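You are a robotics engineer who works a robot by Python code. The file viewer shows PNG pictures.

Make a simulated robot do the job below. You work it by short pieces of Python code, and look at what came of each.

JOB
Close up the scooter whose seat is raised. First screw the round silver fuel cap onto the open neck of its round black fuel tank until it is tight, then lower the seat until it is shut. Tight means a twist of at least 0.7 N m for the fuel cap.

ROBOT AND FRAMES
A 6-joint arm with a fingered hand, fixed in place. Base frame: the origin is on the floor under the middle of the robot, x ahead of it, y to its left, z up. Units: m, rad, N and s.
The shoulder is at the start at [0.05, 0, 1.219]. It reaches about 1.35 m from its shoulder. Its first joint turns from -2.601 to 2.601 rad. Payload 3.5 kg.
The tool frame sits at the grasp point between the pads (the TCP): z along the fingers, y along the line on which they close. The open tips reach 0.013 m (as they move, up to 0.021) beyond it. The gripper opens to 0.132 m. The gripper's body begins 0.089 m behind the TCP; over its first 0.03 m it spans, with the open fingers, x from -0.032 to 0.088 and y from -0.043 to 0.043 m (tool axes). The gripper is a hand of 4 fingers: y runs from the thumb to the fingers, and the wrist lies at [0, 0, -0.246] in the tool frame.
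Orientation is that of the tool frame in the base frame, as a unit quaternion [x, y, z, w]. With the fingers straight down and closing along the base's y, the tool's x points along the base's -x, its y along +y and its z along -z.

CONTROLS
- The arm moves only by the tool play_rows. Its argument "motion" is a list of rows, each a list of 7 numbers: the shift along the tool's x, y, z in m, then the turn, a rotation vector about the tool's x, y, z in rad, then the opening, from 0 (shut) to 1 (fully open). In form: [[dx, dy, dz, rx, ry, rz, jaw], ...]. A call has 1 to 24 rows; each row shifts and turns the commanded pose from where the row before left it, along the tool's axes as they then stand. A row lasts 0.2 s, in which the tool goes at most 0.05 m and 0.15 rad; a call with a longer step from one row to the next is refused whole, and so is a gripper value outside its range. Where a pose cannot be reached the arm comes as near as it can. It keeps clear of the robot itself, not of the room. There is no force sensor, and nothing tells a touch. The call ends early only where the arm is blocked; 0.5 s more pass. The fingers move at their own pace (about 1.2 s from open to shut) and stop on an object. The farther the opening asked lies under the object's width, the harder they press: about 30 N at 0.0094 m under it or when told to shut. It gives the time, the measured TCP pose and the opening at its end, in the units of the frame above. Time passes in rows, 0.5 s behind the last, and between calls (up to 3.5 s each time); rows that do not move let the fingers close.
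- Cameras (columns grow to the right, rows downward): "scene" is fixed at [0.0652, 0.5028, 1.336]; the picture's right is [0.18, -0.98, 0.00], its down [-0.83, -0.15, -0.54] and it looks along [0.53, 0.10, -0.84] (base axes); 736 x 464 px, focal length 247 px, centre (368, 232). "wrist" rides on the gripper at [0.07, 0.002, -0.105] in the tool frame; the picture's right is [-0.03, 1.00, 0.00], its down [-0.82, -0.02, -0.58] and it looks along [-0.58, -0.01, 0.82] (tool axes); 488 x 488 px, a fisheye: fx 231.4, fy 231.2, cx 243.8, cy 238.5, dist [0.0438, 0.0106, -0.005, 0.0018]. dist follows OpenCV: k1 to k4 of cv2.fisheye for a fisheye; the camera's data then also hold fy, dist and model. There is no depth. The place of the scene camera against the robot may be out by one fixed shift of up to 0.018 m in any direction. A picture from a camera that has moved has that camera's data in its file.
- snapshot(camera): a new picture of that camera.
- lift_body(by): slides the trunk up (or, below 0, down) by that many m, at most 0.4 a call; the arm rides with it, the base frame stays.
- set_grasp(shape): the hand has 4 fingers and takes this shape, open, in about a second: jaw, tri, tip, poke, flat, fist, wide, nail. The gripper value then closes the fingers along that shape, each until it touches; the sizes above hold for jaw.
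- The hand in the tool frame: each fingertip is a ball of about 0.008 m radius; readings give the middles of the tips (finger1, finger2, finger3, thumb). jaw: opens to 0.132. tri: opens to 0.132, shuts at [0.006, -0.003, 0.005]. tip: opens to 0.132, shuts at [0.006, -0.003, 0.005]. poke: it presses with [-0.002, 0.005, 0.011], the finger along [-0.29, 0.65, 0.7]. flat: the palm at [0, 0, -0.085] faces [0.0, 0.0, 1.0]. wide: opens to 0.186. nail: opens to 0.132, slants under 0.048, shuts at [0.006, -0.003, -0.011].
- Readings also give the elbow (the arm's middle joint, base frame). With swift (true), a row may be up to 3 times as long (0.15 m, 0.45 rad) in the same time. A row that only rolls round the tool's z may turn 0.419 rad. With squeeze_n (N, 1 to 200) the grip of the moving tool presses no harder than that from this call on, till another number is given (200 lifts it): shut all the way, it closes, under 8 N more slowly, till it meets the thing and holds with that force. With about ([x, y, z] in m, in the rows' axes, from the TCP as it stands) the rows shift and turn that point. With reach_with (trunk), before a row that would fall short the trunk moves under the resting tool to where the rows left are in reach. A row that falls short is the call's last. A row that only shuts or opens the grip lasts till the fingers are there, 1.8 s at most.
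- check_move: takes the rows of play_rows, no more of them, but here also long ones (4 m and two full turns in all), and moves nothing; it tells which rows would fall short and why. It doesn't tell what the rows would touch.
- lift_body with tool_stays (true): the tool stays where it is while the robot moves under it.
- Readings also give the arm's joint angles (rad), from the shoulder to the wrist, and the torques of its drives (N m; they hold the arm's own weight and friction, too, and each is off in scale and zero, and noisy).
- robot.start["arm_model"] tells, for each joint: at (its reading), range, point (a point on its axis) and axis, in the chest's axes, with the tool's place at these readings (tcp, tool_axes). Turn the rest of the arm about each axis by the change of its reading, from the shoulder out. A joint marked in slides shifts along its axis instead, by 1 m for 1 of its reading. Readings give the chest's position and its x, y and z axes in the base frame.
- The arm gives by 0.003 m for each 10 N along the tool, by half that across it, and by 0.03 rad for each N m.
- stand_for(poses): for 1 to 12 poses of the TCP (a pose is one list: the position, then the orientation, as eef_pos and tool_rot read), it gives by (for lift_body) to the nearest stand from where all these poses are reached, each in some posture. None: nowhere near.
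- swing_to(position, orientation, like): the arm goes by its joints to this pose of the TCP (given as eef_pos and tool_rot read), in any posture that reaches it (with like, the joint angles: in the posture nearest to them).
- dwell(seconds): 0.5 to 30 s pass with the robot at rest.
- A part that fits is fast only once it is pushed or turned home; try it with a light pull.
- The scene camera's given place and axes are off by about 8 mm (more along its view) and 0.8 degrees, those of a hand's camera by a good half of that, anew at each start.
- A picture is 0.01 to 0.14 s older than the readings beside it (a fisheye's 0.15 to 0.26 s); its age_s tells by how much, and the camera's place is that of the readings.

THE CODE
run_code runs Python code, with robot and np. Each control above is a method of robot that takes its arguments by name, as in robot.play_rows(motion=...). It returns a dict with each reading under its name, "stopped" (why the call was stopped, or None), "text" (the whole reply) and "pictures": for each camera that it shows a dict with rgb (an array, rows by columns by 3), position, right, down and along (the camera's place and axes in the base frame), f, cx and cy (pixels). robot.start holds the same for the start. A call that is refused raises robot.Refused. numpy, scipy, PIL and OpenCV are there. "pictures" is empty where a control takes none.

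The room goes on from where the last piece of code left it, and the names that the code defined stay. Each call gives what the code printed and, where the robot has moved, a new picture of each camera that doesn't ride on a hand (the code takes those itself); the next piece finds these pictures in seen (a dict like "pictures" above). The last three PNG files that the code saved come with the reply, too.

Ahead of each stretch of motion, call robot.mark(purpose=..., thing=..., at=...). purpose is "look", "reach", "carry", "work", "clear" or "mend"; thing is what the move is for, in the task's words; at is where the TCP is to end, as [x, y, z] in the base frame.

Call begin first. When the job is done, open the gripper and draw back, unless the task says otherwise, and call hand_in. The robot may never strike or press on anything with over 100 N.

Request:
begin()

```text
The code runs in /workdir/runs/start0.
time_s: 0.0
eef_pos: [0.9506, 0.1622, 0.9723]
tool_rot: [0.0, 1.0, 0.0, 0.0]
width: 0.1319
shape: jaw
fingertips: [[0.018, 0.0744, 0.0048], [-0.0186, 0.0735, 0.005], [-0.0177, -0.0732, 0.0048], [0.0179, -0.0736, 0.0043]]
joint angles: [-0.178, 0.0, 0.19, 0.246, 0.0, -1.571, -1.393]
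joint torques: [0.06, 0.14, -0.01, 0.16, -0.01, -0.03, -0.02]
elbow: [0.853, 0.1436, 1.2206]
trunk travel left (down, up): [-0.884, 0.086]
chest position: [-0.0005, -0.0002, 1.2196]
chest axes: [[1.0, 0.0, 0.0], [0.0, 1.0, 0.0], [0.0, 0.0, 1.0]]
at 0 s; pictures: scene
```

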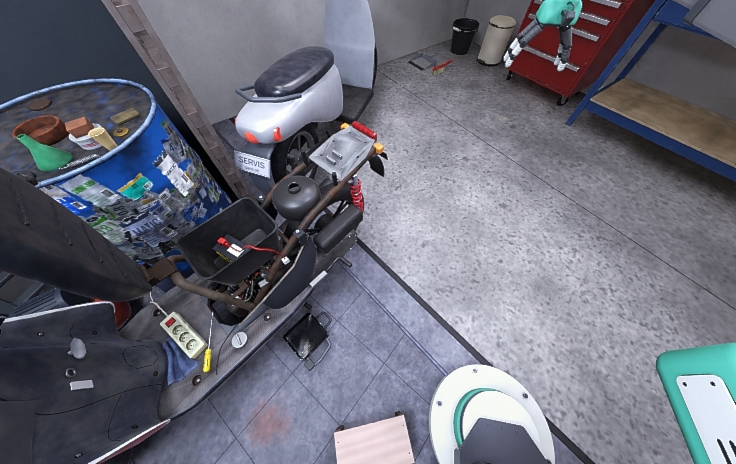

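```python
import json
from PIL import Image
print({k:v for k,v in robot.start.items() if k not in ('pictures',)})
p=robot.start['pictures']['scene']
print({k:v for k,v in p.items() if k!='rgb'})
im=Image.fromarray(p['rgb'])
im.resize((1472,928),Image.LANCZOS).save('s0.png')
im.crop((130,100,410,400)).resize((1400,1500),Image.LANCZOS).save('s1.png')
w=robot.snapshot(camera='wrist')
pw=w['pictures']['wrist']
print({k:v for k,v in pw.items() if k!='rgb'})
Image.fromarray(pw['rgb']).resize((976,976),Image.LANCZOS).save('w0.png')
```

```text
{'stopped': None, 'text': 'time_s: 0.0\neef_pos: [0.9506, 0.1622, 0.9723]\ntool_rot: [0.0, 1.0, 0.0, 0.0]\nwidth: 0.1319\nshape: jaw\nfingertips: [[0.018, 0.0744, 0.0048], [-0.0186, 0.0735, 0.005], [-0.0177, -0.0732, 0.0048], [0.0179, -0.0736, 0.0043]]\njoint angles: [-0.178, 0.0, 0.19, 0.246, 0.0, -1.571, -1.393]\njoint torques: [0.06, 0.14, -0.01, 0.16, -0.01, -0.03, -0.02]\nelbow: [0.853, 0.1436, 1.2206]\ntrunk travel left (down, up): [-0.884, 0.086]\nchest position: [-0.0005, -0.0002, 1.2196]\nchest axes: [[1.0, 0.0, 0.0], [0.0, 1.0, 0.0], [0.0, 0.0, 1.0]]', 'time_s': 0.0, 'eef_pos': [0.9506, 0.1622, 0.9723], 'tool_rot': [0.0, 1.0, 0.0, 0.0], 'width': 0.1319, 'shape': 'jaw', 'fingertips': [[0.018, 0.0744, 0.0048], [-0.0186, 0.0735, 0.005], [-0.0177, -0.0732, 0.0048], [0.0179, -0.0736, 0.0043]], 'joint angles': [-0.178, 0.0, 0.19, 0.246, 0.0, -1.571, -1.393], 'joint torques': [0.06, 0.14, -0.01, 0.16, -0.01, -0.03, -0.02], 'elbow': [0.853, 0.1436, 1.2206], 'trunk travel left (down, up)': [-0.884, 0.086], 'chest position': [-0.0005, -0.0002, 1.2196], 'chest axes': [[1.0, 0.0, 0.0], [0.0, 1.0, 0.0], [0.0, 0.0, 1.0]], 'arm_model': {'at': [-0.17767, 0.0, 0.18972, 0.24557, 0.0, -1.5708, -1.39312], 'range': [[-2.56563, 2.56563], [0.0, 0.0],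 [0.0, 0.31416], [0.0, 0.31416], [-2.86234, 2.86234], [-2.00713, 2.00713], [-3.00197, 3.00197]], 'point': [[0.05, 0.0, -0.11], [0.05, 0.0, 0.0], [0.5912, 0.0972, 0.0], [0.8525, 0.1441, 0.0], [0.8525, 0.1441, 0.0], [0.9509, 0.1617, 0.0], [0.9509, 0.1617, -0.065]], 'axis': [[0.0, 0.0, -1.0], [0.0, 0.0, 0.0], [0.9843, 0.1767, 0.0], [0.9843, 0.1767, 0.0], [0.9843, 0.1767, 0.0], [0.1767, -0.9843, 0.0], [0.0, 0.0, -1.0]], 'slides': [False, False, True, True, False, False, False], 'tcp': [0.9509, 0.1617, -0.2464], 'tool_axes': [[-1.0, -0.0001, 0.0], [0.0, 1.0, 0.0], [0.0, 0.0, -1.0]]}}
{'position': array([0.0652, 0.5028, 1.336 ]), 'right': array([ 0.1788, -0.9839,  0.    ]), 'down': array([-0.8274, -0.1504, -0.5411]), 'along': array([ 0.5324,  0.0968, -0.8409]), 'f': 246.6, 'cx': 368.0, 'cy': 232.0, 'age_s': 0.065}
{'position': array([0.8818, 0.1644, 1.0781]), 'right': array([ 0.0247,  0.9997, -0.0018]), 'down': array([ 0.8158, -0.0192,  0.578 ]), 'along': array([ 0.5778, -0.0157, -0.816 ]), 'f': 231.4, 'cx': 243.8, 'cy': 238.5, 'fy': 231.2, 'dist': array([ 0.0438,  0.0106, -0.005 ,  0.0018]), 'model': 'fisheye', 'age_s': 0.231}
at 0 s; pictures: s0.png, s1.png, w0.png
```

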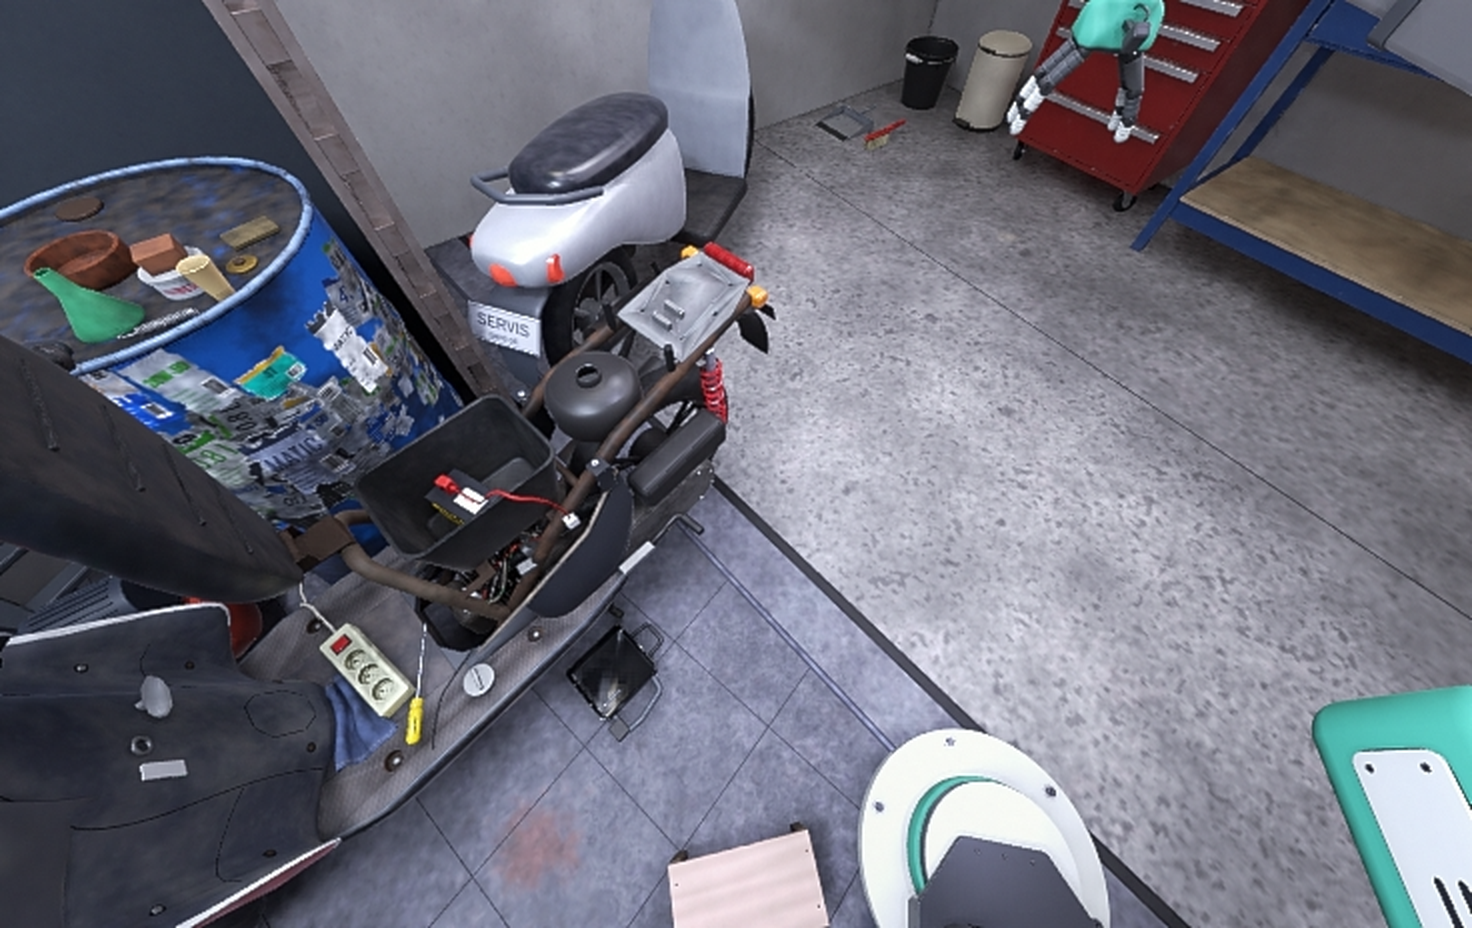

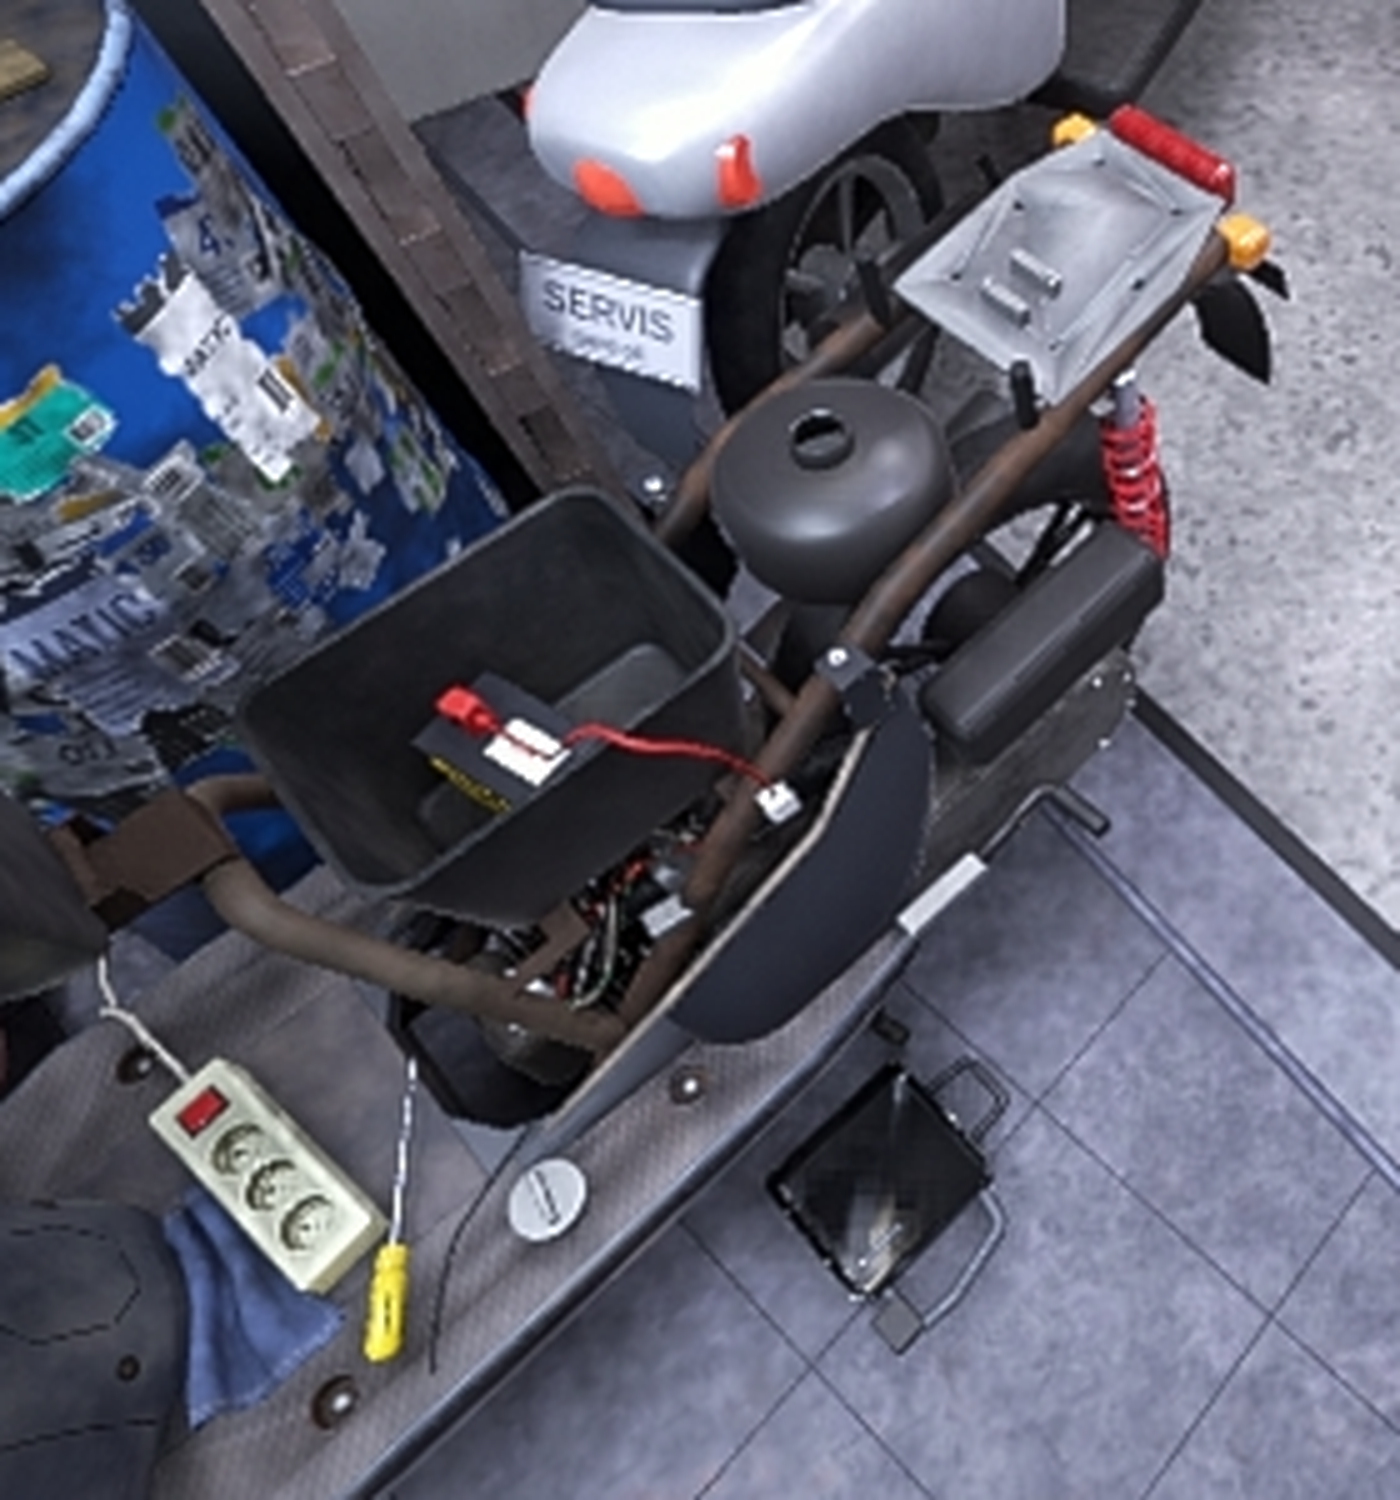

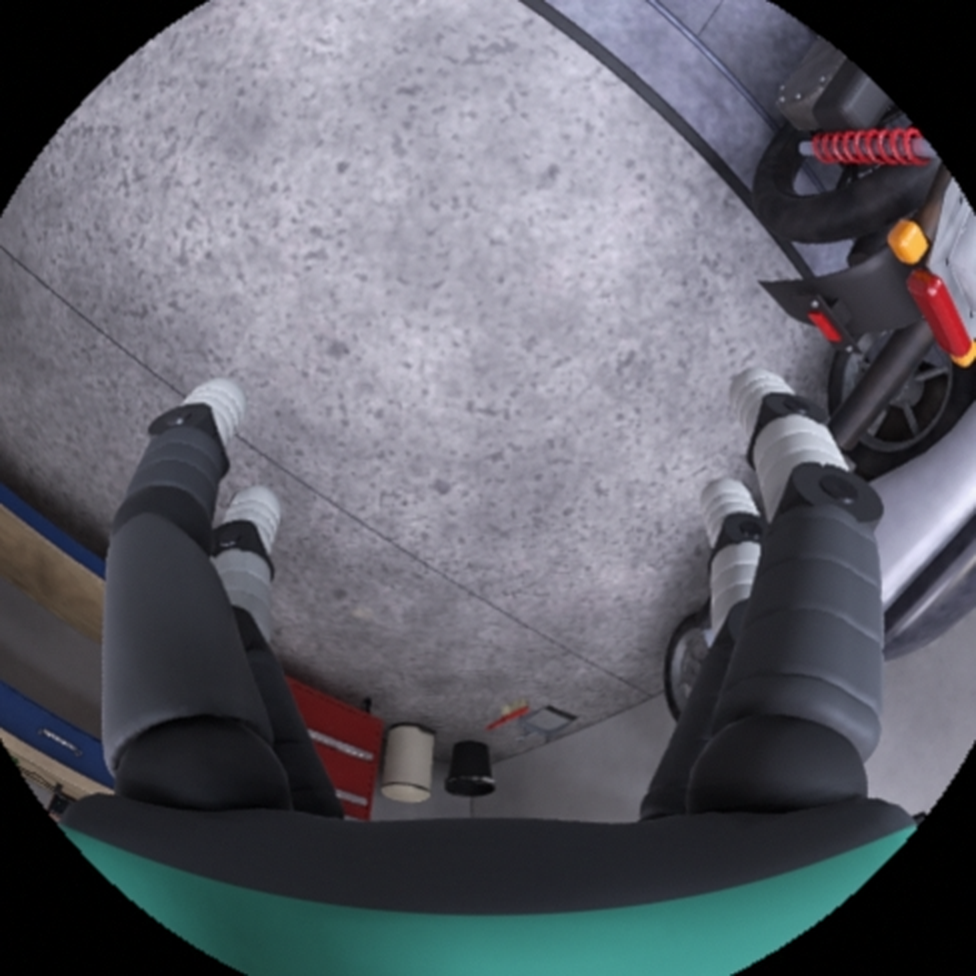

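```python
import cv2
from scipy.spatial.transform import Rotation as R
from PIL import ImageDraw
S0=robot.start['pictures']['scene']; W0=pw
def ray(p,u,v):
    if p.get('model')=='fisheye':
        x=(u-p['cx'])/p['f']; y=(v-p['cy'])/p['fy']; td=np.hypot(x,y); k=p['dist']; t=td
        for _ in range(30):
            f=t*(1+k[0]*t**2+k[1]*t**4+k[2]*t**6+k[3]*t**8)-td
            df=1+3*k[0]*t**2+5*k[1]*t**4+7*k[2]*t**6+9*k[3]*t**8
            t-=f/df
        c=np.array([np.sin(t)*x/max(td,1e-9),np.sin(t)*y/max(td,1e-9),np.cos(t)])
    else:
        c=np.array([(u-p['cx'])/p['f'],(v-p['cy'])/p['f'],1.])
    d=c[0]*np.array(p['right'])+c[1]*np.array(p['down'])+c[2]*np.array(p['along'])
    return np.array(p['position']),d/np.linalg.norm(d)
def proj(p,X):
    X=np.atleast_2d(X)-np.array(p['position'])
    x=X@np.array(p['right']);y=X@np.array(p['down']);z=X@np.array(p['along'])
    if p.get('model')=='fisheye':
        r=np.hypot(x,y);t=np.arctan2(r,z);k=p['dist']
        td=t*(1+k[0]*t**2+k[1]*t**4+k[2]*t**6+k[3]*t**8)
        return np.c_[p['cx']+p['f']*td*x/np.maximum(r,1e-9),p['cy']+p['fy']*td*y/np.maximum(r,1e-9)]
    return np.c_[p['cx']+p['f']*x/z,p['cy']+p['f']*y/z]
def tri(obs):
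    A=np.zeros((3,3));b=np.zeros(3);rs=[]
    for p,u,v in obs:
        o,d=ray(p,u,v);M=np.eye(3)-np.outer(d,d);A+=M;b+=M@o;rs.append((o,M))
    X=np.linalg.solve(A,b)
    return X.round(4),[round(float(np.linalg.norm(M@(X-o))),4) for o,M in rs]
def atz(p,u,v,z):
    o,d=ray(p,u,v);return (o+d*(z-o[2])/d[2]).round(4)
def crop(p,box,sc,name,gamma=1.0,grid=10,pts=None):
    a=(255*(p['rgb']/255.)**gamma).astype(np.uint8)
    im=Image.fromarray(a).crop(box).resize((int((box[2]-box[0])*sc),int((box[3]-box[1])*sc)),Image.BICUBIC)
    d=ImageDraw.Draw(im)
    if grid:
        for u in range((box[0]//grid+1)*grid,box[2],grid):
            x=(u+.5-box[0])*sc; d.line([x,0,x,8],fill='yellow'); d.text((x+2,8),str(u),fill='yellow')
        for v in range((box[1]//grid+1)*grid,box[3],grid):
            y=(v+.5-box[1])*sc; d.line([0,y,8,y],fill='yellow'); d.text((10,y-5),str(v),fill='yellow')
    if pts is not None:
        for u,v in pts:
            x=(u+.5-box[0])*sc;y=(v+.5-box[1])*sc; d.ellipse([x-1.5,y-1.5,x+1.5,y+1.5],fill='lime')
    im.save(name)
print(tri([(S0,378.5,147.8),(W0,453.5,120)]))
print(tri([(S0,344.5,125.5),(W0,482,176)]))
print(tri([(S0,364,130),(W0,470,156)]))
for z in (.25,.3,.35): print('cap',atz(S0,239,339.5,z))
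for z in (.6,.65,.7,.75): print('neck',atz(S0,293.5,185.5,z),'hinge',atz(S0,148,275,z))
crop(S0,(215,315,265,365),20,'a.png')
crop(S0,(265,160,325,220),16,'b.png',0.7)
crop(S0,(0,140,220,400),5,'c.png',0.6,20)
```

```text
(array([0.8845, 0.6039, 0.6739]), [0.0085, 0.0085])
(array([0.9984, 0.7721, 0.6742]), [0.0116, 0.0116])
(array([0.9532, 0.6749, 0.6932]), [0.0138, 0.0138])
cap [0.144  1.0534 0.25  ]
cap [0.1404 1.0281 0.3   ]
cap [0.1368 1.0027 0.35  ]
neck [0.6971 0.9236 0.6   ] hinge [0.2451 1.2491 0.6   ]
neck [0.6542 0.895  0.65  ] hinge [0.2329 1.1984 0.65  ]
neck [0.6113 0.8664 0.7   ] hinge [0.2207 1.1477 0.7   ]
neck [0.5683 0.8378 0.75  ] hinge [0.2084 1.097  0.75  ]
at 0 s; pictures: a.png, b.png, c.png
```

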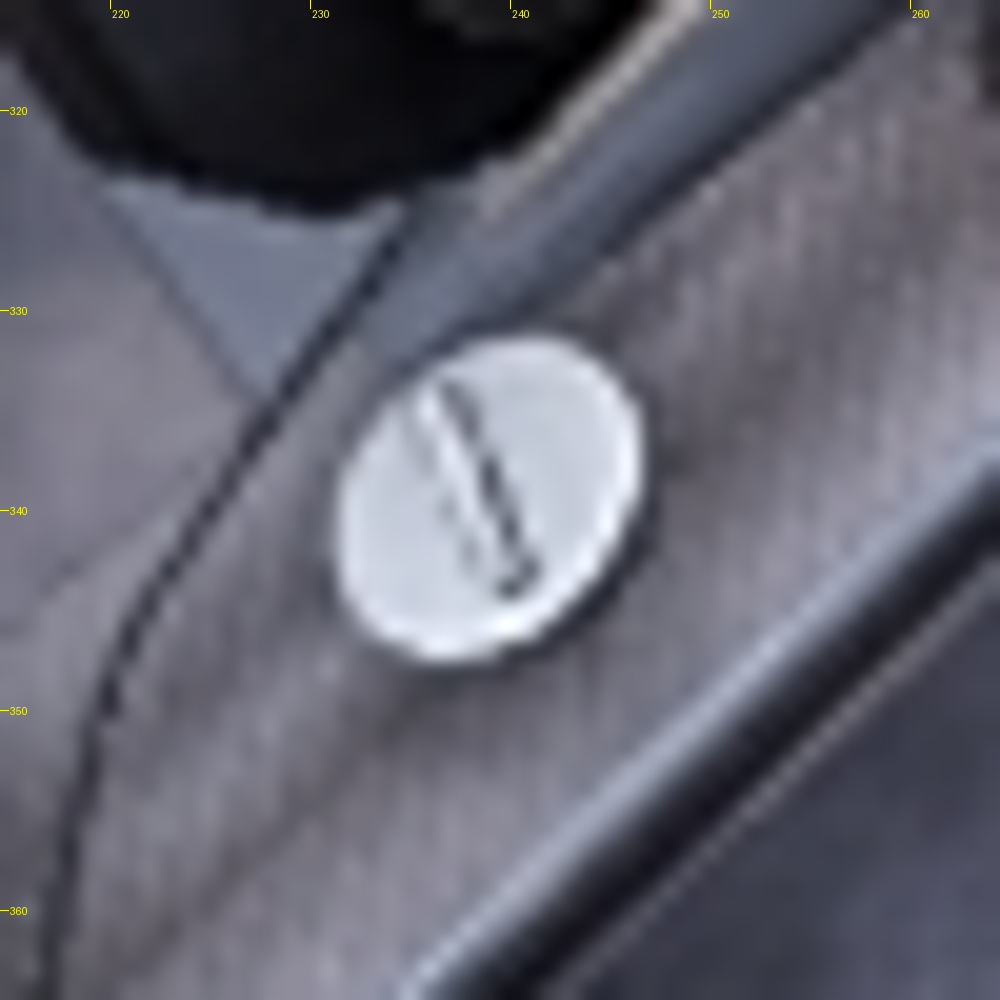

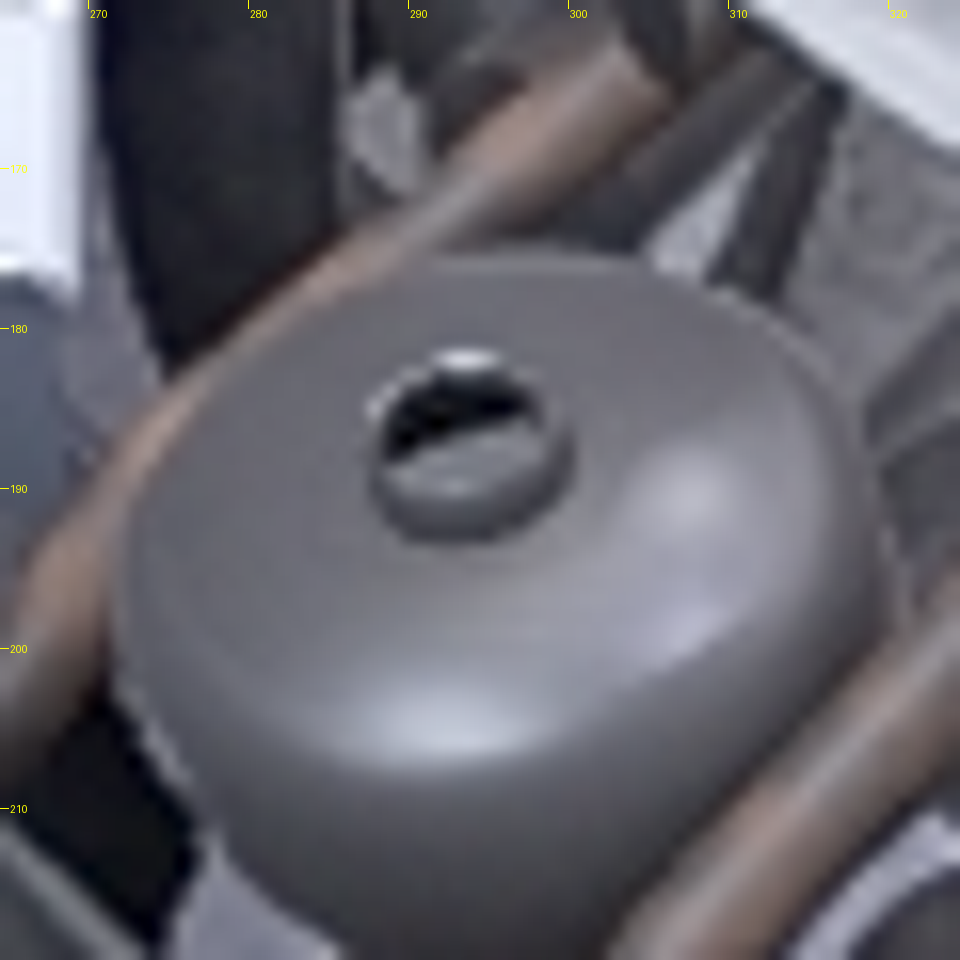

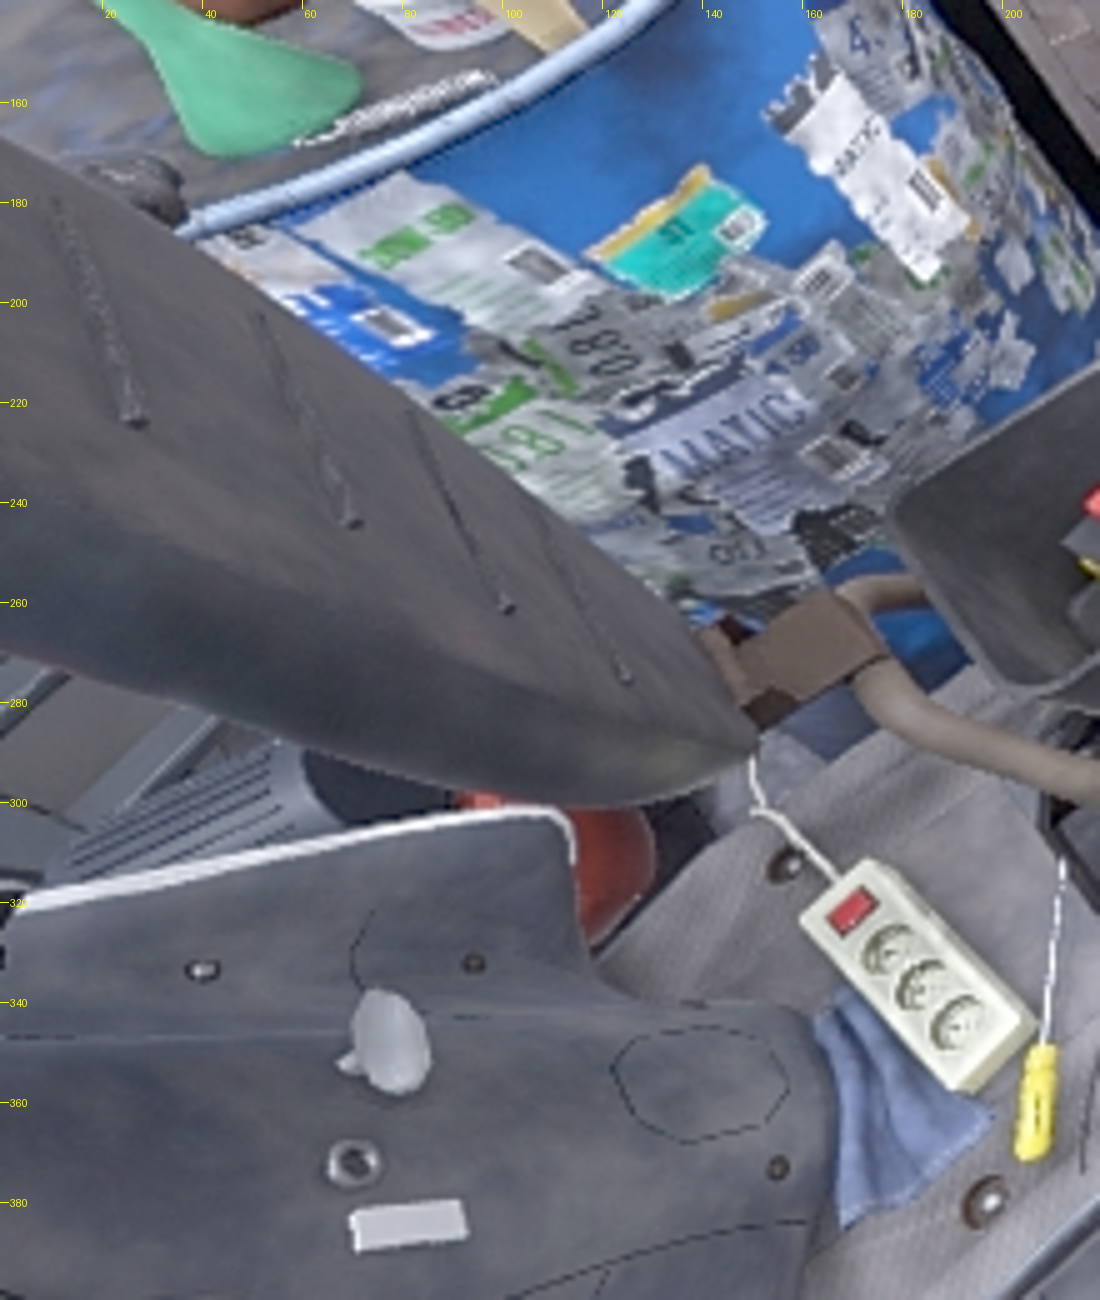

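```python
from scipy.spatial.transform import Slerp
from scipy.interpolate import CubicSpline, PchipInterpolator
RD=R.from_quat([0,1,0,0])
def Rz(a): return R.from_rotvec([0,0,a])
cur={'p':np.array(robot.start['eef_pos']),'R':R.from_quat(robot.start['tool_rot'])}
def rows_from(poses,jaws,p0=None,R0=None):
    p=cur['p'].copy() if p0 is None else p0; Rr=cur['R'] if R0 is None else R0; rows=[]
    if np.isscalar(jaws): jaws=[jaws]*len(poses)
    for (q,Q),j in zip(poses,jaws):
        rows.append([float(x) for x in np.r_[Rr.inv().apply(q-p),(Rr.inv()*Q).as_rotvec(),j]]); p=q;Rr=Q
    return rows
def cyl(az,r,z): return np.array([0.05+r*np.cos(az),r*np.sin(az),z])
def tocyl(p): return np.array([np.arctan2(p[1],p[0]-0.05),np.hypot(p[0]-0.05,p[1]),p[2]])
def ease(n,a=0.25):
    t=(np.arange(n)+.5)/n; v=np.minimum(1,np.minimum(t/a,(1-t)/a)); v=0.15+0.85*v; s=np.cumsum(v); return s/s[-1]
def show(r):
    print({k:r[k] for k in ('stopped','time_s','eef_pos','tool_rot','width','joint angles','joint torques','chest position') if k in r})
def mx(rows):
    a=np.array(rows); return len(rows),np.linalg.norm(a[:,:3],axis=1).max().round(4),np.linalg.norm(a[:,3:6],axis=1).max().round(4)
c0=tocyl(cur['p']); print(c0)
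c1=np.array([np.radians(56),0.90,0.90])
poses=[]
for s in ease(20):
    c=c0+(c1-c0)*s; poses.append((cyl(*c),Rz(c1[0]*s)*RD))
rows=rows_from(poses,1.0); print(mx(rows))
print(robot.check_move(motion=rows)['text'])
print(robot.stand_for(poses=[[0.14,1.03,0.3]+list((Rz(1.48)*RD).as_quat())])['text'])
print(robot.stand_for(poses=[[0.63,0.88,0.7]+list((Rz(1.0)*RD).as_quat())])['text'])
```

```text
[0.17819188 0.91508972 0.9723    ]
(20, np.float64(0.0465), np.float64(0.0621))
would fall short: row 2, 3, 4, 5, 6, 7, 8, 9, 10, 11, 12, 13, 14, 15, 16, 17, 18, 20 (row 2: the arm can't take that pose from this posture; short by 0.01 m and 0.017 rad; no clear posture reaches the last pose from here; with reach_with the robot looks for a place from which the rows are in reach)
fingertips at the last pose, as now bent (base frame): [[0.482, 0.772, 0.895], [0.502, 0.802, 0.895], [0.625, 0.719, 0.895], [0.605, 0.689, 0.895]]
by: None
by: None
at 0 s; pictures: scene
```

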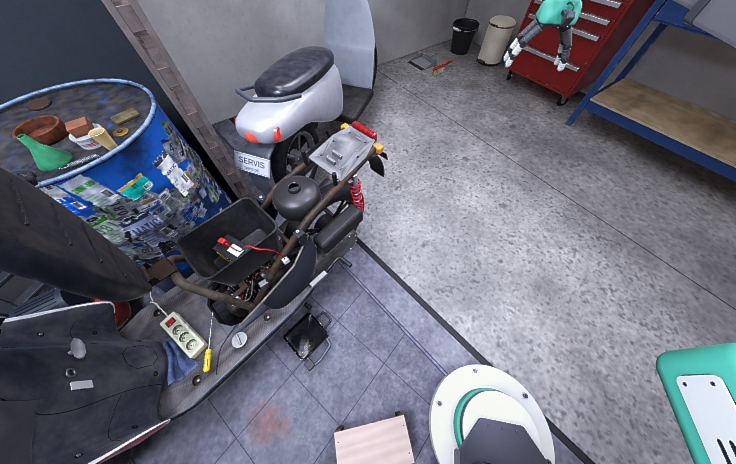

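```python
def chk(rows): 
    try: print(robot.check_move(motion=rows)['text'].split('\nfingertips')[0])
    except robot.Refused as e: print('REF',e)
for dz in (0.005,0.01,0.02,0.04,0.08,0.2,0.5,-0.02,-0.05):
    print('dz',dz,end=' '); chk([[0,0,dz,0,0,0,1]])
c1=np.array([np.radians(56),0.90,c0[2]])
poses=[]
for s in ease(20):
    c=c0+(c1-c0)*s; poses.append((cyl(*c),Rz(c1[0]*s)*RD))
chk(rows_from(poses,1.0))
for z in (0.97,0.9,0.8,0.7,0.5,0.3):
  for r in (0.8,1.0):
    print(z,r,robot.stand_for(poses=[list(cyl(1.0,r,z))+list((Rz(1.0)*RD).as_quat())])['text'])
```

```text
dz 0.005 would fall short: row 1 (row 1: the arm can't take that pose from this posture; short by 0.005 m and 0.0 rad; no clear posture reaches the last pose from here; with reach_with the robot looks for a place from which the rows are in reach)
dz 0.01 would fall short: row 1 (row 1: the arm can't take that pose from this posture; short by 0.01 m and 0.0 rad; no clear posture reaches the last pose from here; with reach_with the robot looks for a place from which the rows are in reach)
dz 0.02 would fall short: row 1 (row 1: the arm can't take that pose from this posture; short by 0.02 m and 0.0 rad; no clear posture reaches the last pose from here; with reach_with the robot looks for a place from which the rows are in reach)
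dz 0.04 would fall short: row 1 (row 1: the arm can't take that pose from this posture; short by 0.039 m and 0.0 rad; no clear posture reaches the last pose from here; with reach_with the robot looks for a place from which the rows are in reach)
dz 0.08 would fall short: row 1 (row 1: the arm can't take that pose from this posture; short by 0.079 m and 0.0 rad; no clear posture reaches the last pose from here; with reach_with the robot looks for a place from which the rows are in reach)
dz 0.2 would fall short: row 1 (row 1: the arm can't take that pose from this posture; short by 0.199 m and 0.0 rad; the last pose is in reach with the trunk moved by -0.2 m; with reach_with the robot looks for a place from which the rows are in reach)
dz 0.5 would fall short: row 1 (row 1: the arm can't take that pose from this posture; short by 0.499 m and 0.0 rad; the last pose is in reach with the trunk moved by -0.5 m; with reach_with the robot looks for a place from which the rows are in reach)
dz -0.02 would fall short: row 1 (row 1: the arm can't take that pose from this posture; short by 0.02 m and 0.0 rad; no clear posture reaches the last pose from here; with reach_with the robot looks for a place from which the rows are in reach)
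dz -0.05 would fall short: row 1 (row 1: the arm can't take that pose from this posture; short by 0.051 m and 0.0 rad; the last pose is in reach with the trunk moved by 0.05 m; with reach_with the robot looks for a place from which the rows are in reach)
would fall short: row 16 (row 16: the arm can't take that pose from this posture; short by 0.011 m and 0.017 rad; another posture of the arm reaches the last pose; with reach_with the robot looks for a place from which the rows are in reach)
0.97 0.8 by: None
0.97 1.0 by: None
0.9 0.8 by: None
0.9 1.0 by: None
0.8 0.8 by: None
0.8 1.0 by: None
0.7 0.8 by: None
0.7 1.0 by: None
0.5 0.8 by: None
0.5 1.0 by: None
0.3 0.8 by: None
0.3 1.0 by: None
at 0 s; pictures: scene
```

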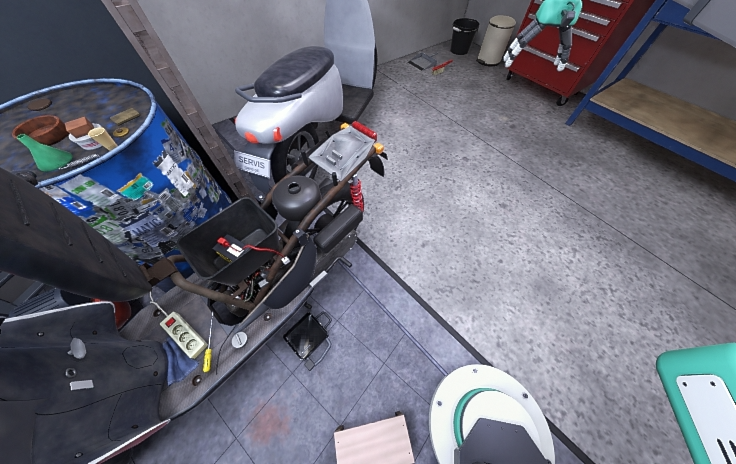

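```python
PICS={}
def snap(name):
    w=robot.snapshot(camera='wrist')['pictures']['wrist']; PICS[name]=w
    Image.fromarray(w['rgb']).resize((976,976),Image.LANCZOS).save(name+'.png'); return w
def play(poses,jaws,**kw):
    rows=rows_from(poses,jaws); r=robot.play_rows(motion=rows,**kw); show(r)
    cur['p'],cur['R']=poses[-1][0].copy(),poses[-1][1]; cur['last']=r
    print('err',(np.array(r['eef_pos'])-cur['p']).round(4),(R.from_quat(r['tool_rot'])*cur['R'].inv()).as_rotvec().round(4))
    return r
c1=np.array([np.radians(55),0.92,c0[2]])
poses=[]
ss=ease(20)
for i,s in enumerate(ss):
    c=c0+(c1-c0)*s; c[2]-=0.04*max(0,(i-14)/5); poses.append((cyl(*c),Rz(c1[0]*s)*RD))
print(mx(rows_from(poses,1.0)))
robot.mark(purpose='reach',thing='fuel cap',at=[0.14,1.03,0.3])
r=play(poses,1.0); print(r['text'])
snap('w1');
```

```text
(20, np.float64(0.0456), np.float64(0.0609))
{'stopped': None, 'time_s': 3.5, 'eef_pos': [0.6767, 0.6683, 0.9727], 'tool_rot': [-0.381, 0.925, -0.002, 0.001], 'width': 0.1319, 'joint angles': [-0.819, 0.0, 0.194, 0.243, -0.005, -1.571, -1.532], 'joint torques': [0.27, 0.12, -0.21, -0.12, 0.08, 0.0, -0.07], 'chest position': [-0.0005, -0.0003, 1.2196]}
err [ 0.099  -0.0853  0.0404] [-0.0026 -0.0036 -0.1785]
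time_s: 3.5
eef_pos: [0.6767, 0.6683, 0.9727]
tool_rot: [-0.381, 0.925, -0.002, 0.001]
width: 0.1319
shape: jaw
fingertips: [[0.018, 0.0744, 0.0048], [-0.0186, 0.0735, 0.005], [-0.0177, -0.0732, 0.0048], [0.0179, -0.0736, 0.0043]]
joint angles: [-0.819, 0.0, 0.194, 0.243, -0.005, -1.571, -1.532]
joint torques: [0.27, 0.12, -0.21, -0.12, 0.08, 0.0, -0.07]
elbow: [0.6048, 0.5968, 1.2213]
out of reach, approached as far as the arm can: row 16 (row 16: the arm can't take that pose from this posture; short by 0.042 m and 0.052 rad)
joints allow a turn about the tool's z of: [4.538, -1.396]
trunk travel left (down, up): [-0.884, 0.086]
chest position: [-0.0005, -0.0003, 1.2196]
chest axes: [[1.0, 0.0001, 0.0], [-0.0001, 1.0, 0.0001], [0.0, -0.0001, 1.0]]
at 4 s; pictures: scene, w1.png
```

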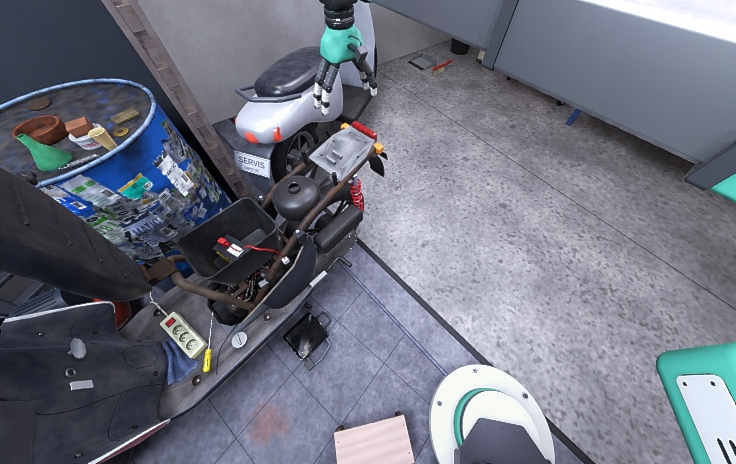

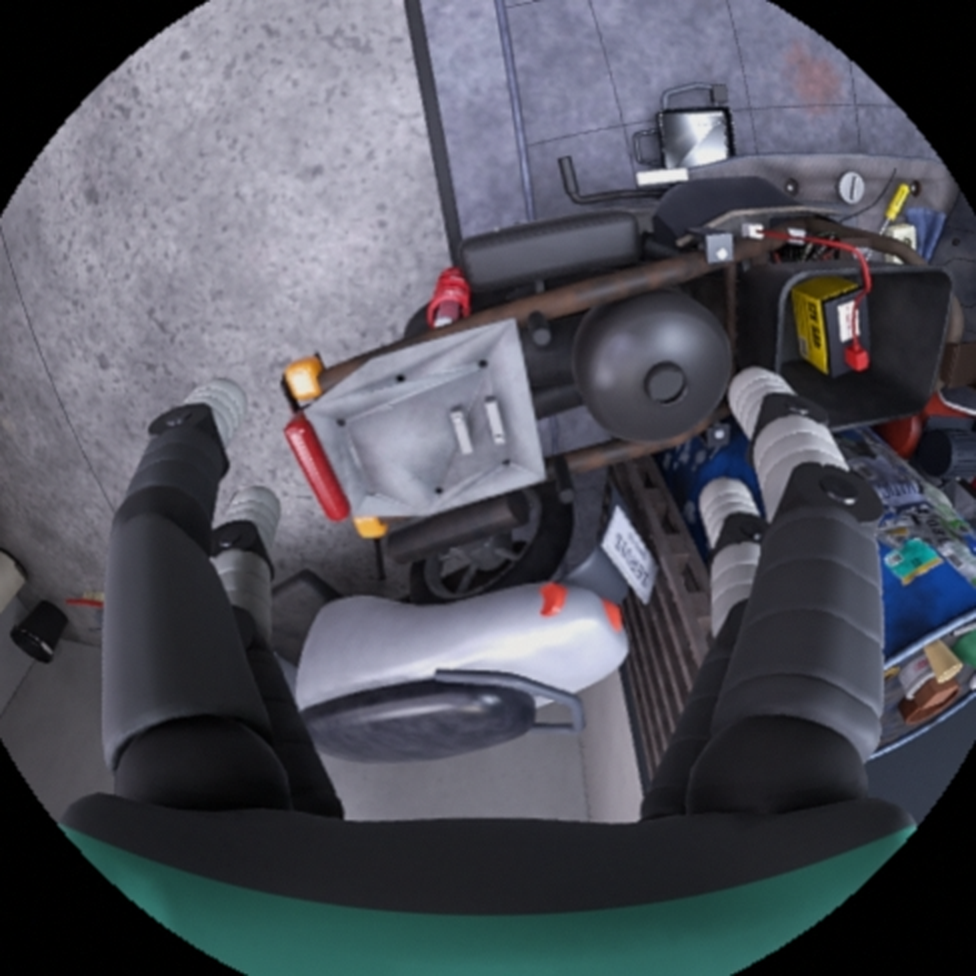

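```python
W1=PICS['w1']; print({k:v for k,v in W1.items() if k!='rgb'})
print(robot.check_move(motion=[[0,0,0,0,0,0,1]])['text'])
print('neck',tri([(S0,293.6,186),(W1,332,191.5)]))
print('cap',tri([(S0,239,339.3),(W1,425.5,93)]))
print('ind',tri([(S0,378.5,147.8),(W0,453.5,120),(W1,151.5,189)]))
print('ind',tri([(W0,453.5,120),(W1,151.5,189)]))
crop(W1,(280,135,380,235),10,'a.png',0.7)
crop(W1,(380,60,480,160),10,'b.png',0.7)
```

```text
{'position': array([0.6259, 0.6222, 1.078 ]), 'right': array([-0.686 ,  0.7276, -0.0043]), 'down': array([0.592 , 0.5616, 0.578 ]), 'along': array([ 0.4229,  0.3939, -0.8161]), 'f': 231.4, 'cx': 243.8, 'cy': 238.5, 'fy': 231.2, 'dist': array([ 0.0438,  0.0106, -0.005 ,  0.0018]), 'model': 'fisheye', 'age_s': 0.239}
every row is in reach
fingertips at the last pose, as now bent (base frame): [[0.613, 0.71, 0.97], [0.638, 0.735, 0.97], [0.743, 0.63, 0.97], [0.717, 0.605, 0.97]]
neck (array([0.6346, 0.8769, 0.6667]), [0.0064, 0.0064])
cap (array([0.1388, 1.0136, 0.3315]), [0.0011, 0.0011])
ind (array([0.8813, 0.6041, 0.6724]), [0.011, 0.0066, 0.0061])
ind (array([0.8804, 0.6038, 0.6632]), [0.0005, 0.0005])
at 4 s; pictures: scene, a.png, b.png
```

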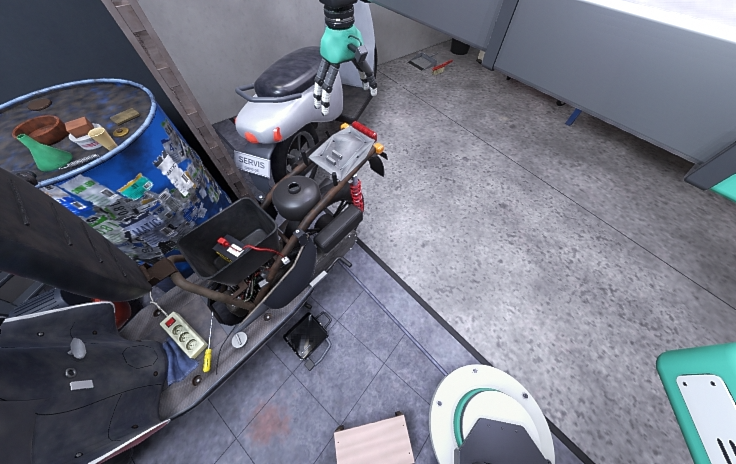

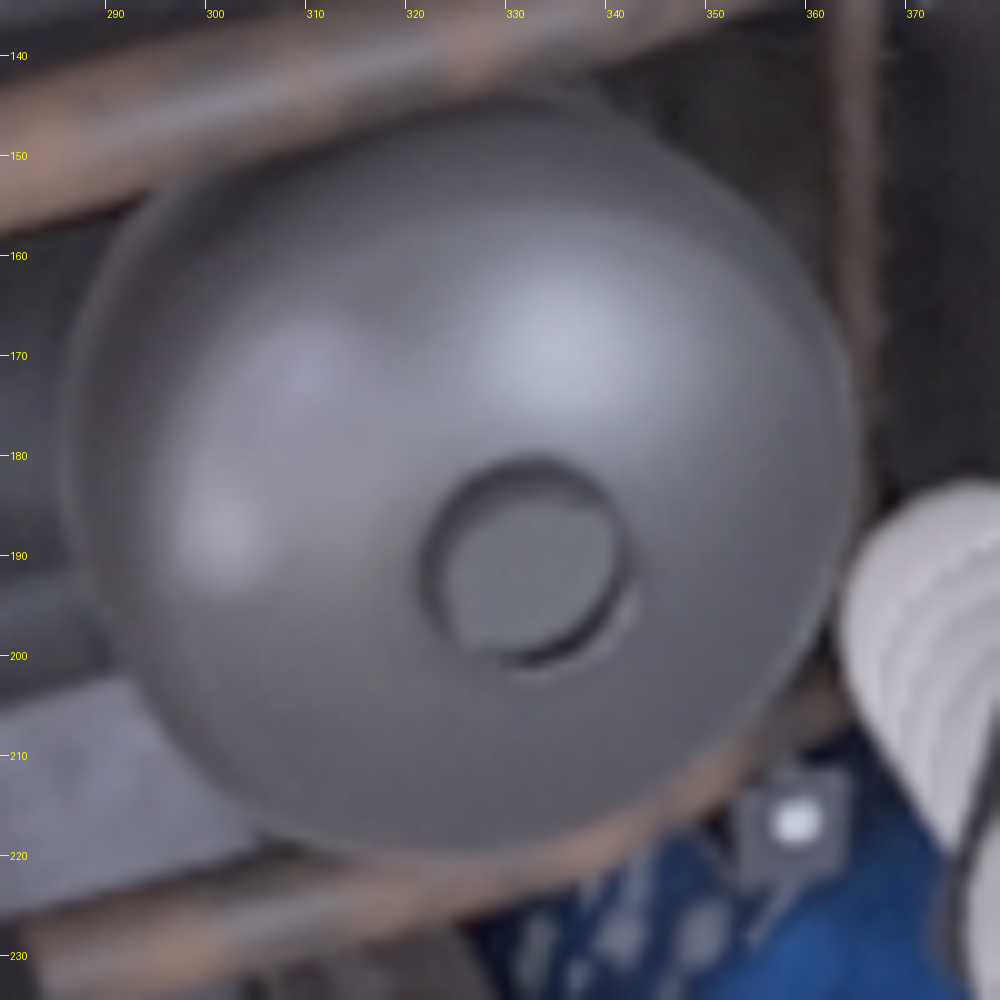

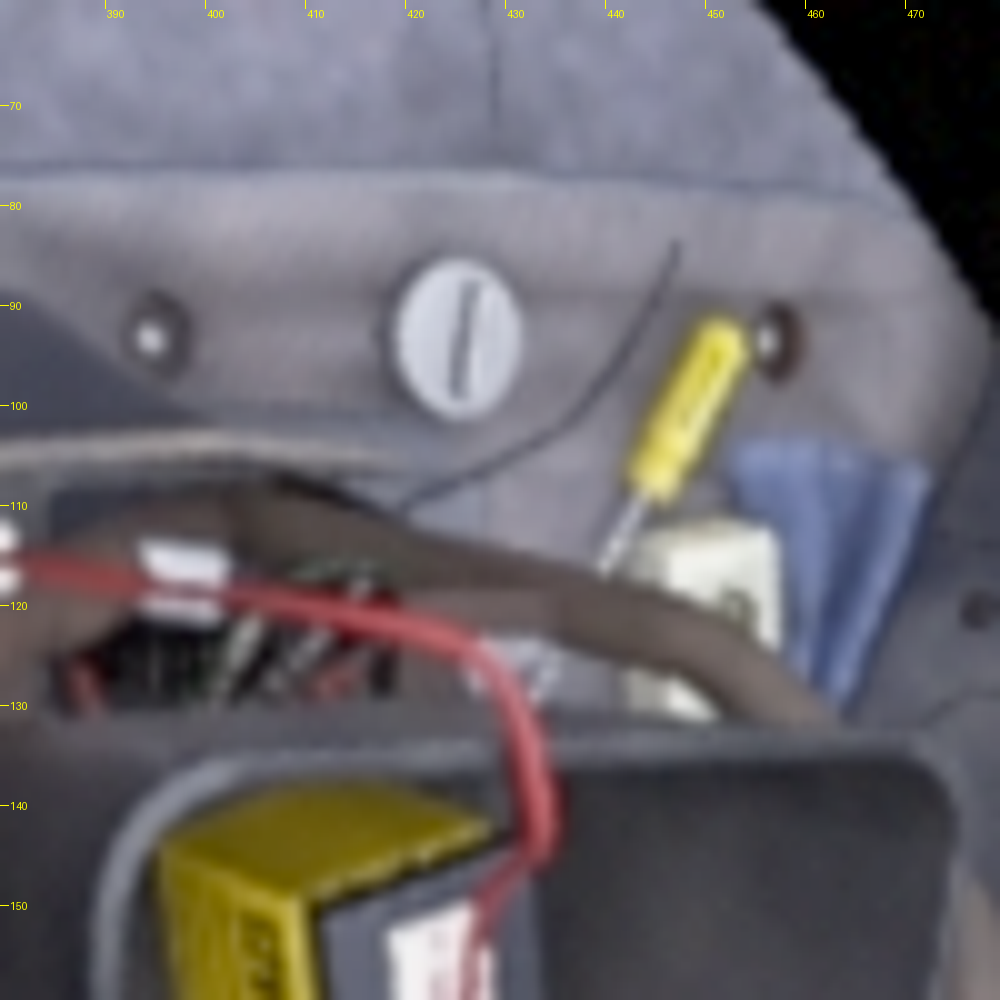

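```python
def sync(r):
    cur['p']=np.array(r['eef_pos']); cur['R']=R.from_quat(r['tool_rot'])
sync(cur['last'])
print(ss.round(3))
c0=tocyl(cur['p']); print(c0)
def yaw_of(Rr):
    x=Rr.apply([-1,0,0]); return np.arctan2(x[1],x[0])
y0=yaw_of(cur['R']); print(y0)
def arc(c1,y1,n,a=0.25):
    c0=tocyl(cur['p']); y0=yaw_of(cur['R']); y1=y0+(y1-y0+np.pi)%(2*np.pi)-np.pi
    return [(cyl(*(c0+(np.array(c1)-c0)*s)),Rz(y0+(y1-y0)*s)*RD) for s in ease(n,a)]
for dz in (0,-0.002,0.002,-0.005,-0.01,-0.02,-0.04):
    ps=arc([np.radians(80),0.8,c0[2]+dz],np.radians(80),16); print(dz,end=' '); chk(rows_from(ps,1.0))
for dz in (0.001,0.002,0.003,0.005): print(dz,end=' ');chk([[0,0,dz,0,0,0,1]]*20)
# obstacles
print('hinge plate',tri([(S0,160,268),(W1,480,180)]))
print('bolt L',tri([(S0,298,231),(W1,361.5,126.5)]),'bolt R',tri([(S0,260.5,196.5),(W1,359,216.5)]))
print('floor bolt',tri([(S0,267.5,317),(W1,394.5,93)]),tri([(S0,197.5,380),(W1,456,93.5)]))
print('conn',tri([(S0,285.5,260),(W1,376,115)]))
print('sdriver',tri([(S0,206,370),(W1,451.5,92.5)]))
```

```text
[0.015 0.041 0.077 0.124 0.183 0.246 0.31  0.373 0.437 0.5   0.563 0.627
 0.69  0.754 0.817 0.876 0.923 0.959 0.985 1.   ]
[0.81751067 0.91617563 0.9727    ]
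0.7814322994183672
0 would fall short: row 8, 14 (row 8: the arm can't take that pose from this posture; short by 0.03 m and 0.035 rad; no clear posture reaches the last pose from here; with reach_with the robot looks for a place from which the rows are in reach)
-0.002 would fall short: row 13 (row 13: the arm can't take that pose from this posture; short by 0.012 m and 0.017 rad; no clear posture reaches the last pose from here; with reach_with the robot looks for a place from which the rows are in reach)
0.002 would fall short: row 6, 11, 16 (row 6: the arm can't take that pose from this posture; short by 0.011 m and 0.017 rad; no clear posture reaches the last pose from here; it does with the tool turned by [-0.052, -0.262, 0.0] rad about the base axes; with reach_with the robot looks for a place from which the rows are in reach)
-0.005 every row is in reach
-0.01 would fall short: row 9 (row 9: the arm can't take that pose from this posture; short by 0.03 m and 0.035 rad; no clear posture reaches the last pose from here; with reach_with the robot looks for a place from which the rows are in reach)
-0.02 would fall short: row 5, 8, 10, 13 (row 5: the arm can't take that pose from this posture; short by 0.032 m and 0.035 rad; no clear posture reaches the last pose from here; with reach_with the robot looks for a place from which the rows are in reach)
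-0.04 would fall short: row 3, 5, 6, 7, 9, 10, 11, 12, 14 (row 3: the arm can't take that pose from this posture; short by 0.01 m and 0.017 rad; no clear posture reaches the last pose from here; with reach_with the robot looks for a place from which the rows are in reach)
0.001 would fall short: row 5, 15 (row 5: the arm can't take that pose from this posture; short by 0.003 m and 0.0 rad; no clear posture reaches the last pose from here; with reach_with the robot looks for a place from which the rows are in reach)
0.002 would fall short: row 4, 6, 8, 10, 12, 14, 16, 18, 20 (row 4: the arm can't take that pose from this posture; short by 0.004 m and 0.0 rad; no clear posture reaches the last pose from here; with reach_with the robot looks for a place from which the rows are in reach)
0.003 would fall short: row 2, 5, 9, 15, 17, 18, 19, 20 (row 2: the arm can't take that pose from this posture; short by 0.005 m and 0.0 rad; no clear posture reaches the last pose from here; with reach_with the robot looks for a place from which the rows are in reach)
0.005 would fall short: row 1, 2, 3, 4, 5, 6, 7, 8, 9, 10, 11, 12, 13, 14, 15, 16, 17, 18, 19, 20 (row 1: the arm can't take that pose from this posture; short by 0.004 m and 0.0 rad; no clear posture reaches the last pose from here; with reach_with the robot looks for a place from which the rows are in reach)
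hinge plate (array([0.2625, 1.1864, 0.6306]), [0.0073, 0.0073])
bolt L (array([0.4921, 0.8348, 0.5979]), [0.0004, 0.0004]) bolt R (array([0.6225, 1.0317, 0.591 ]), [0.0046, 0.0046])
floor bolt (array([0.2391, 0.948 , 0.3112]), [0.0004, 0.0004]) (array([-0.0125,  1.1137,  0.304 ]), [0.0024, 0.0024])
conn (array([0.4147, 0.8799, 0.5031]), [0.0003, 0.0003])
sdriver (array([0.0227, 1.0866, 0.3243]), [0.0007, 0.0007])
at 4 s; pictures: scene
```

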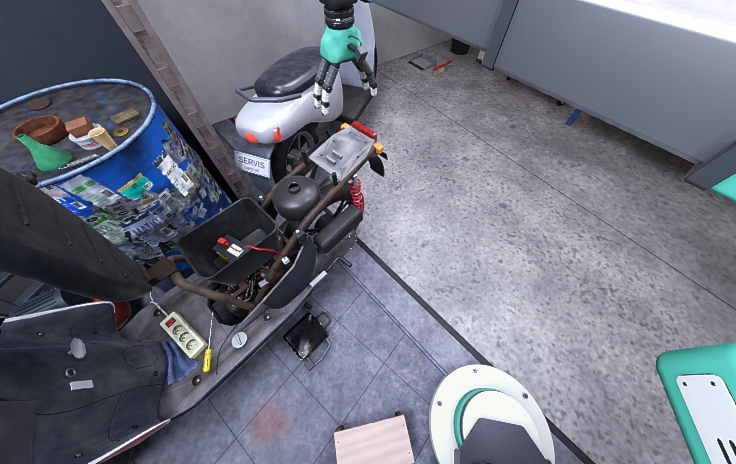

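```python
import re,ast
def tips_at(rows):
    t=robot.check_move(motion=rows)['text']; 
    return np.array(ast.literal_eval(re.search(r'base frame\): (\[\[.*\]\])',t).group(1)))
def getcmd(jaw=1.0):
    ft=np.array(cur['last']['fingertips'])
    L=3.5; m={}
    for i in range(3):
        for sg in (1,-1):
            row=[0.]*6+[jaw]; row[i]=sg*L; m[i,sg]=tips_at([row]).mean(0)
    M=np.array([(m[i,1]-m[i,-1])/(2*L) for i in range(3)]).T
    Rr=R.from_matrix(M); c=np.mean(list(m.values()),0)
    return c-Rr.apply(ft.mean(0)),Rr,M
p,Rr,M=getcmd(); print(p,M.round(4),Rr.as_quat(),cur['R'].as_matrix().round(4))
print({k:v for k,v in cur['last'].items() if k not in('pictures','text')})
```

```text
Traceback (most recent call last):
  File "code8", line 15, in <module>
    p,Rr,M=getcmd(); print(p,M.round(4),Rr.as_quat(),cur['R'].as_matrix().round(4))
           ~~~~~~^^
  File "code8", line 11, in getcmd
    row=[0.]*6+[jaw]; row[i]=sg*L; m[i,sg]=tips_at([row]).mean(0)
                                           ~~~~~~~^^^^^^^
  File "code8", line 4, in tips_at
    t=robot.check_move(motion=rows)['text'];
      ~~~~~~~~~~~~~~~~^^^^^^^^^^^^^
Refused: 3.5 is not a number from -1.5 to 1.5
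at 4 s; pictures: none, as the robot has not moved
```

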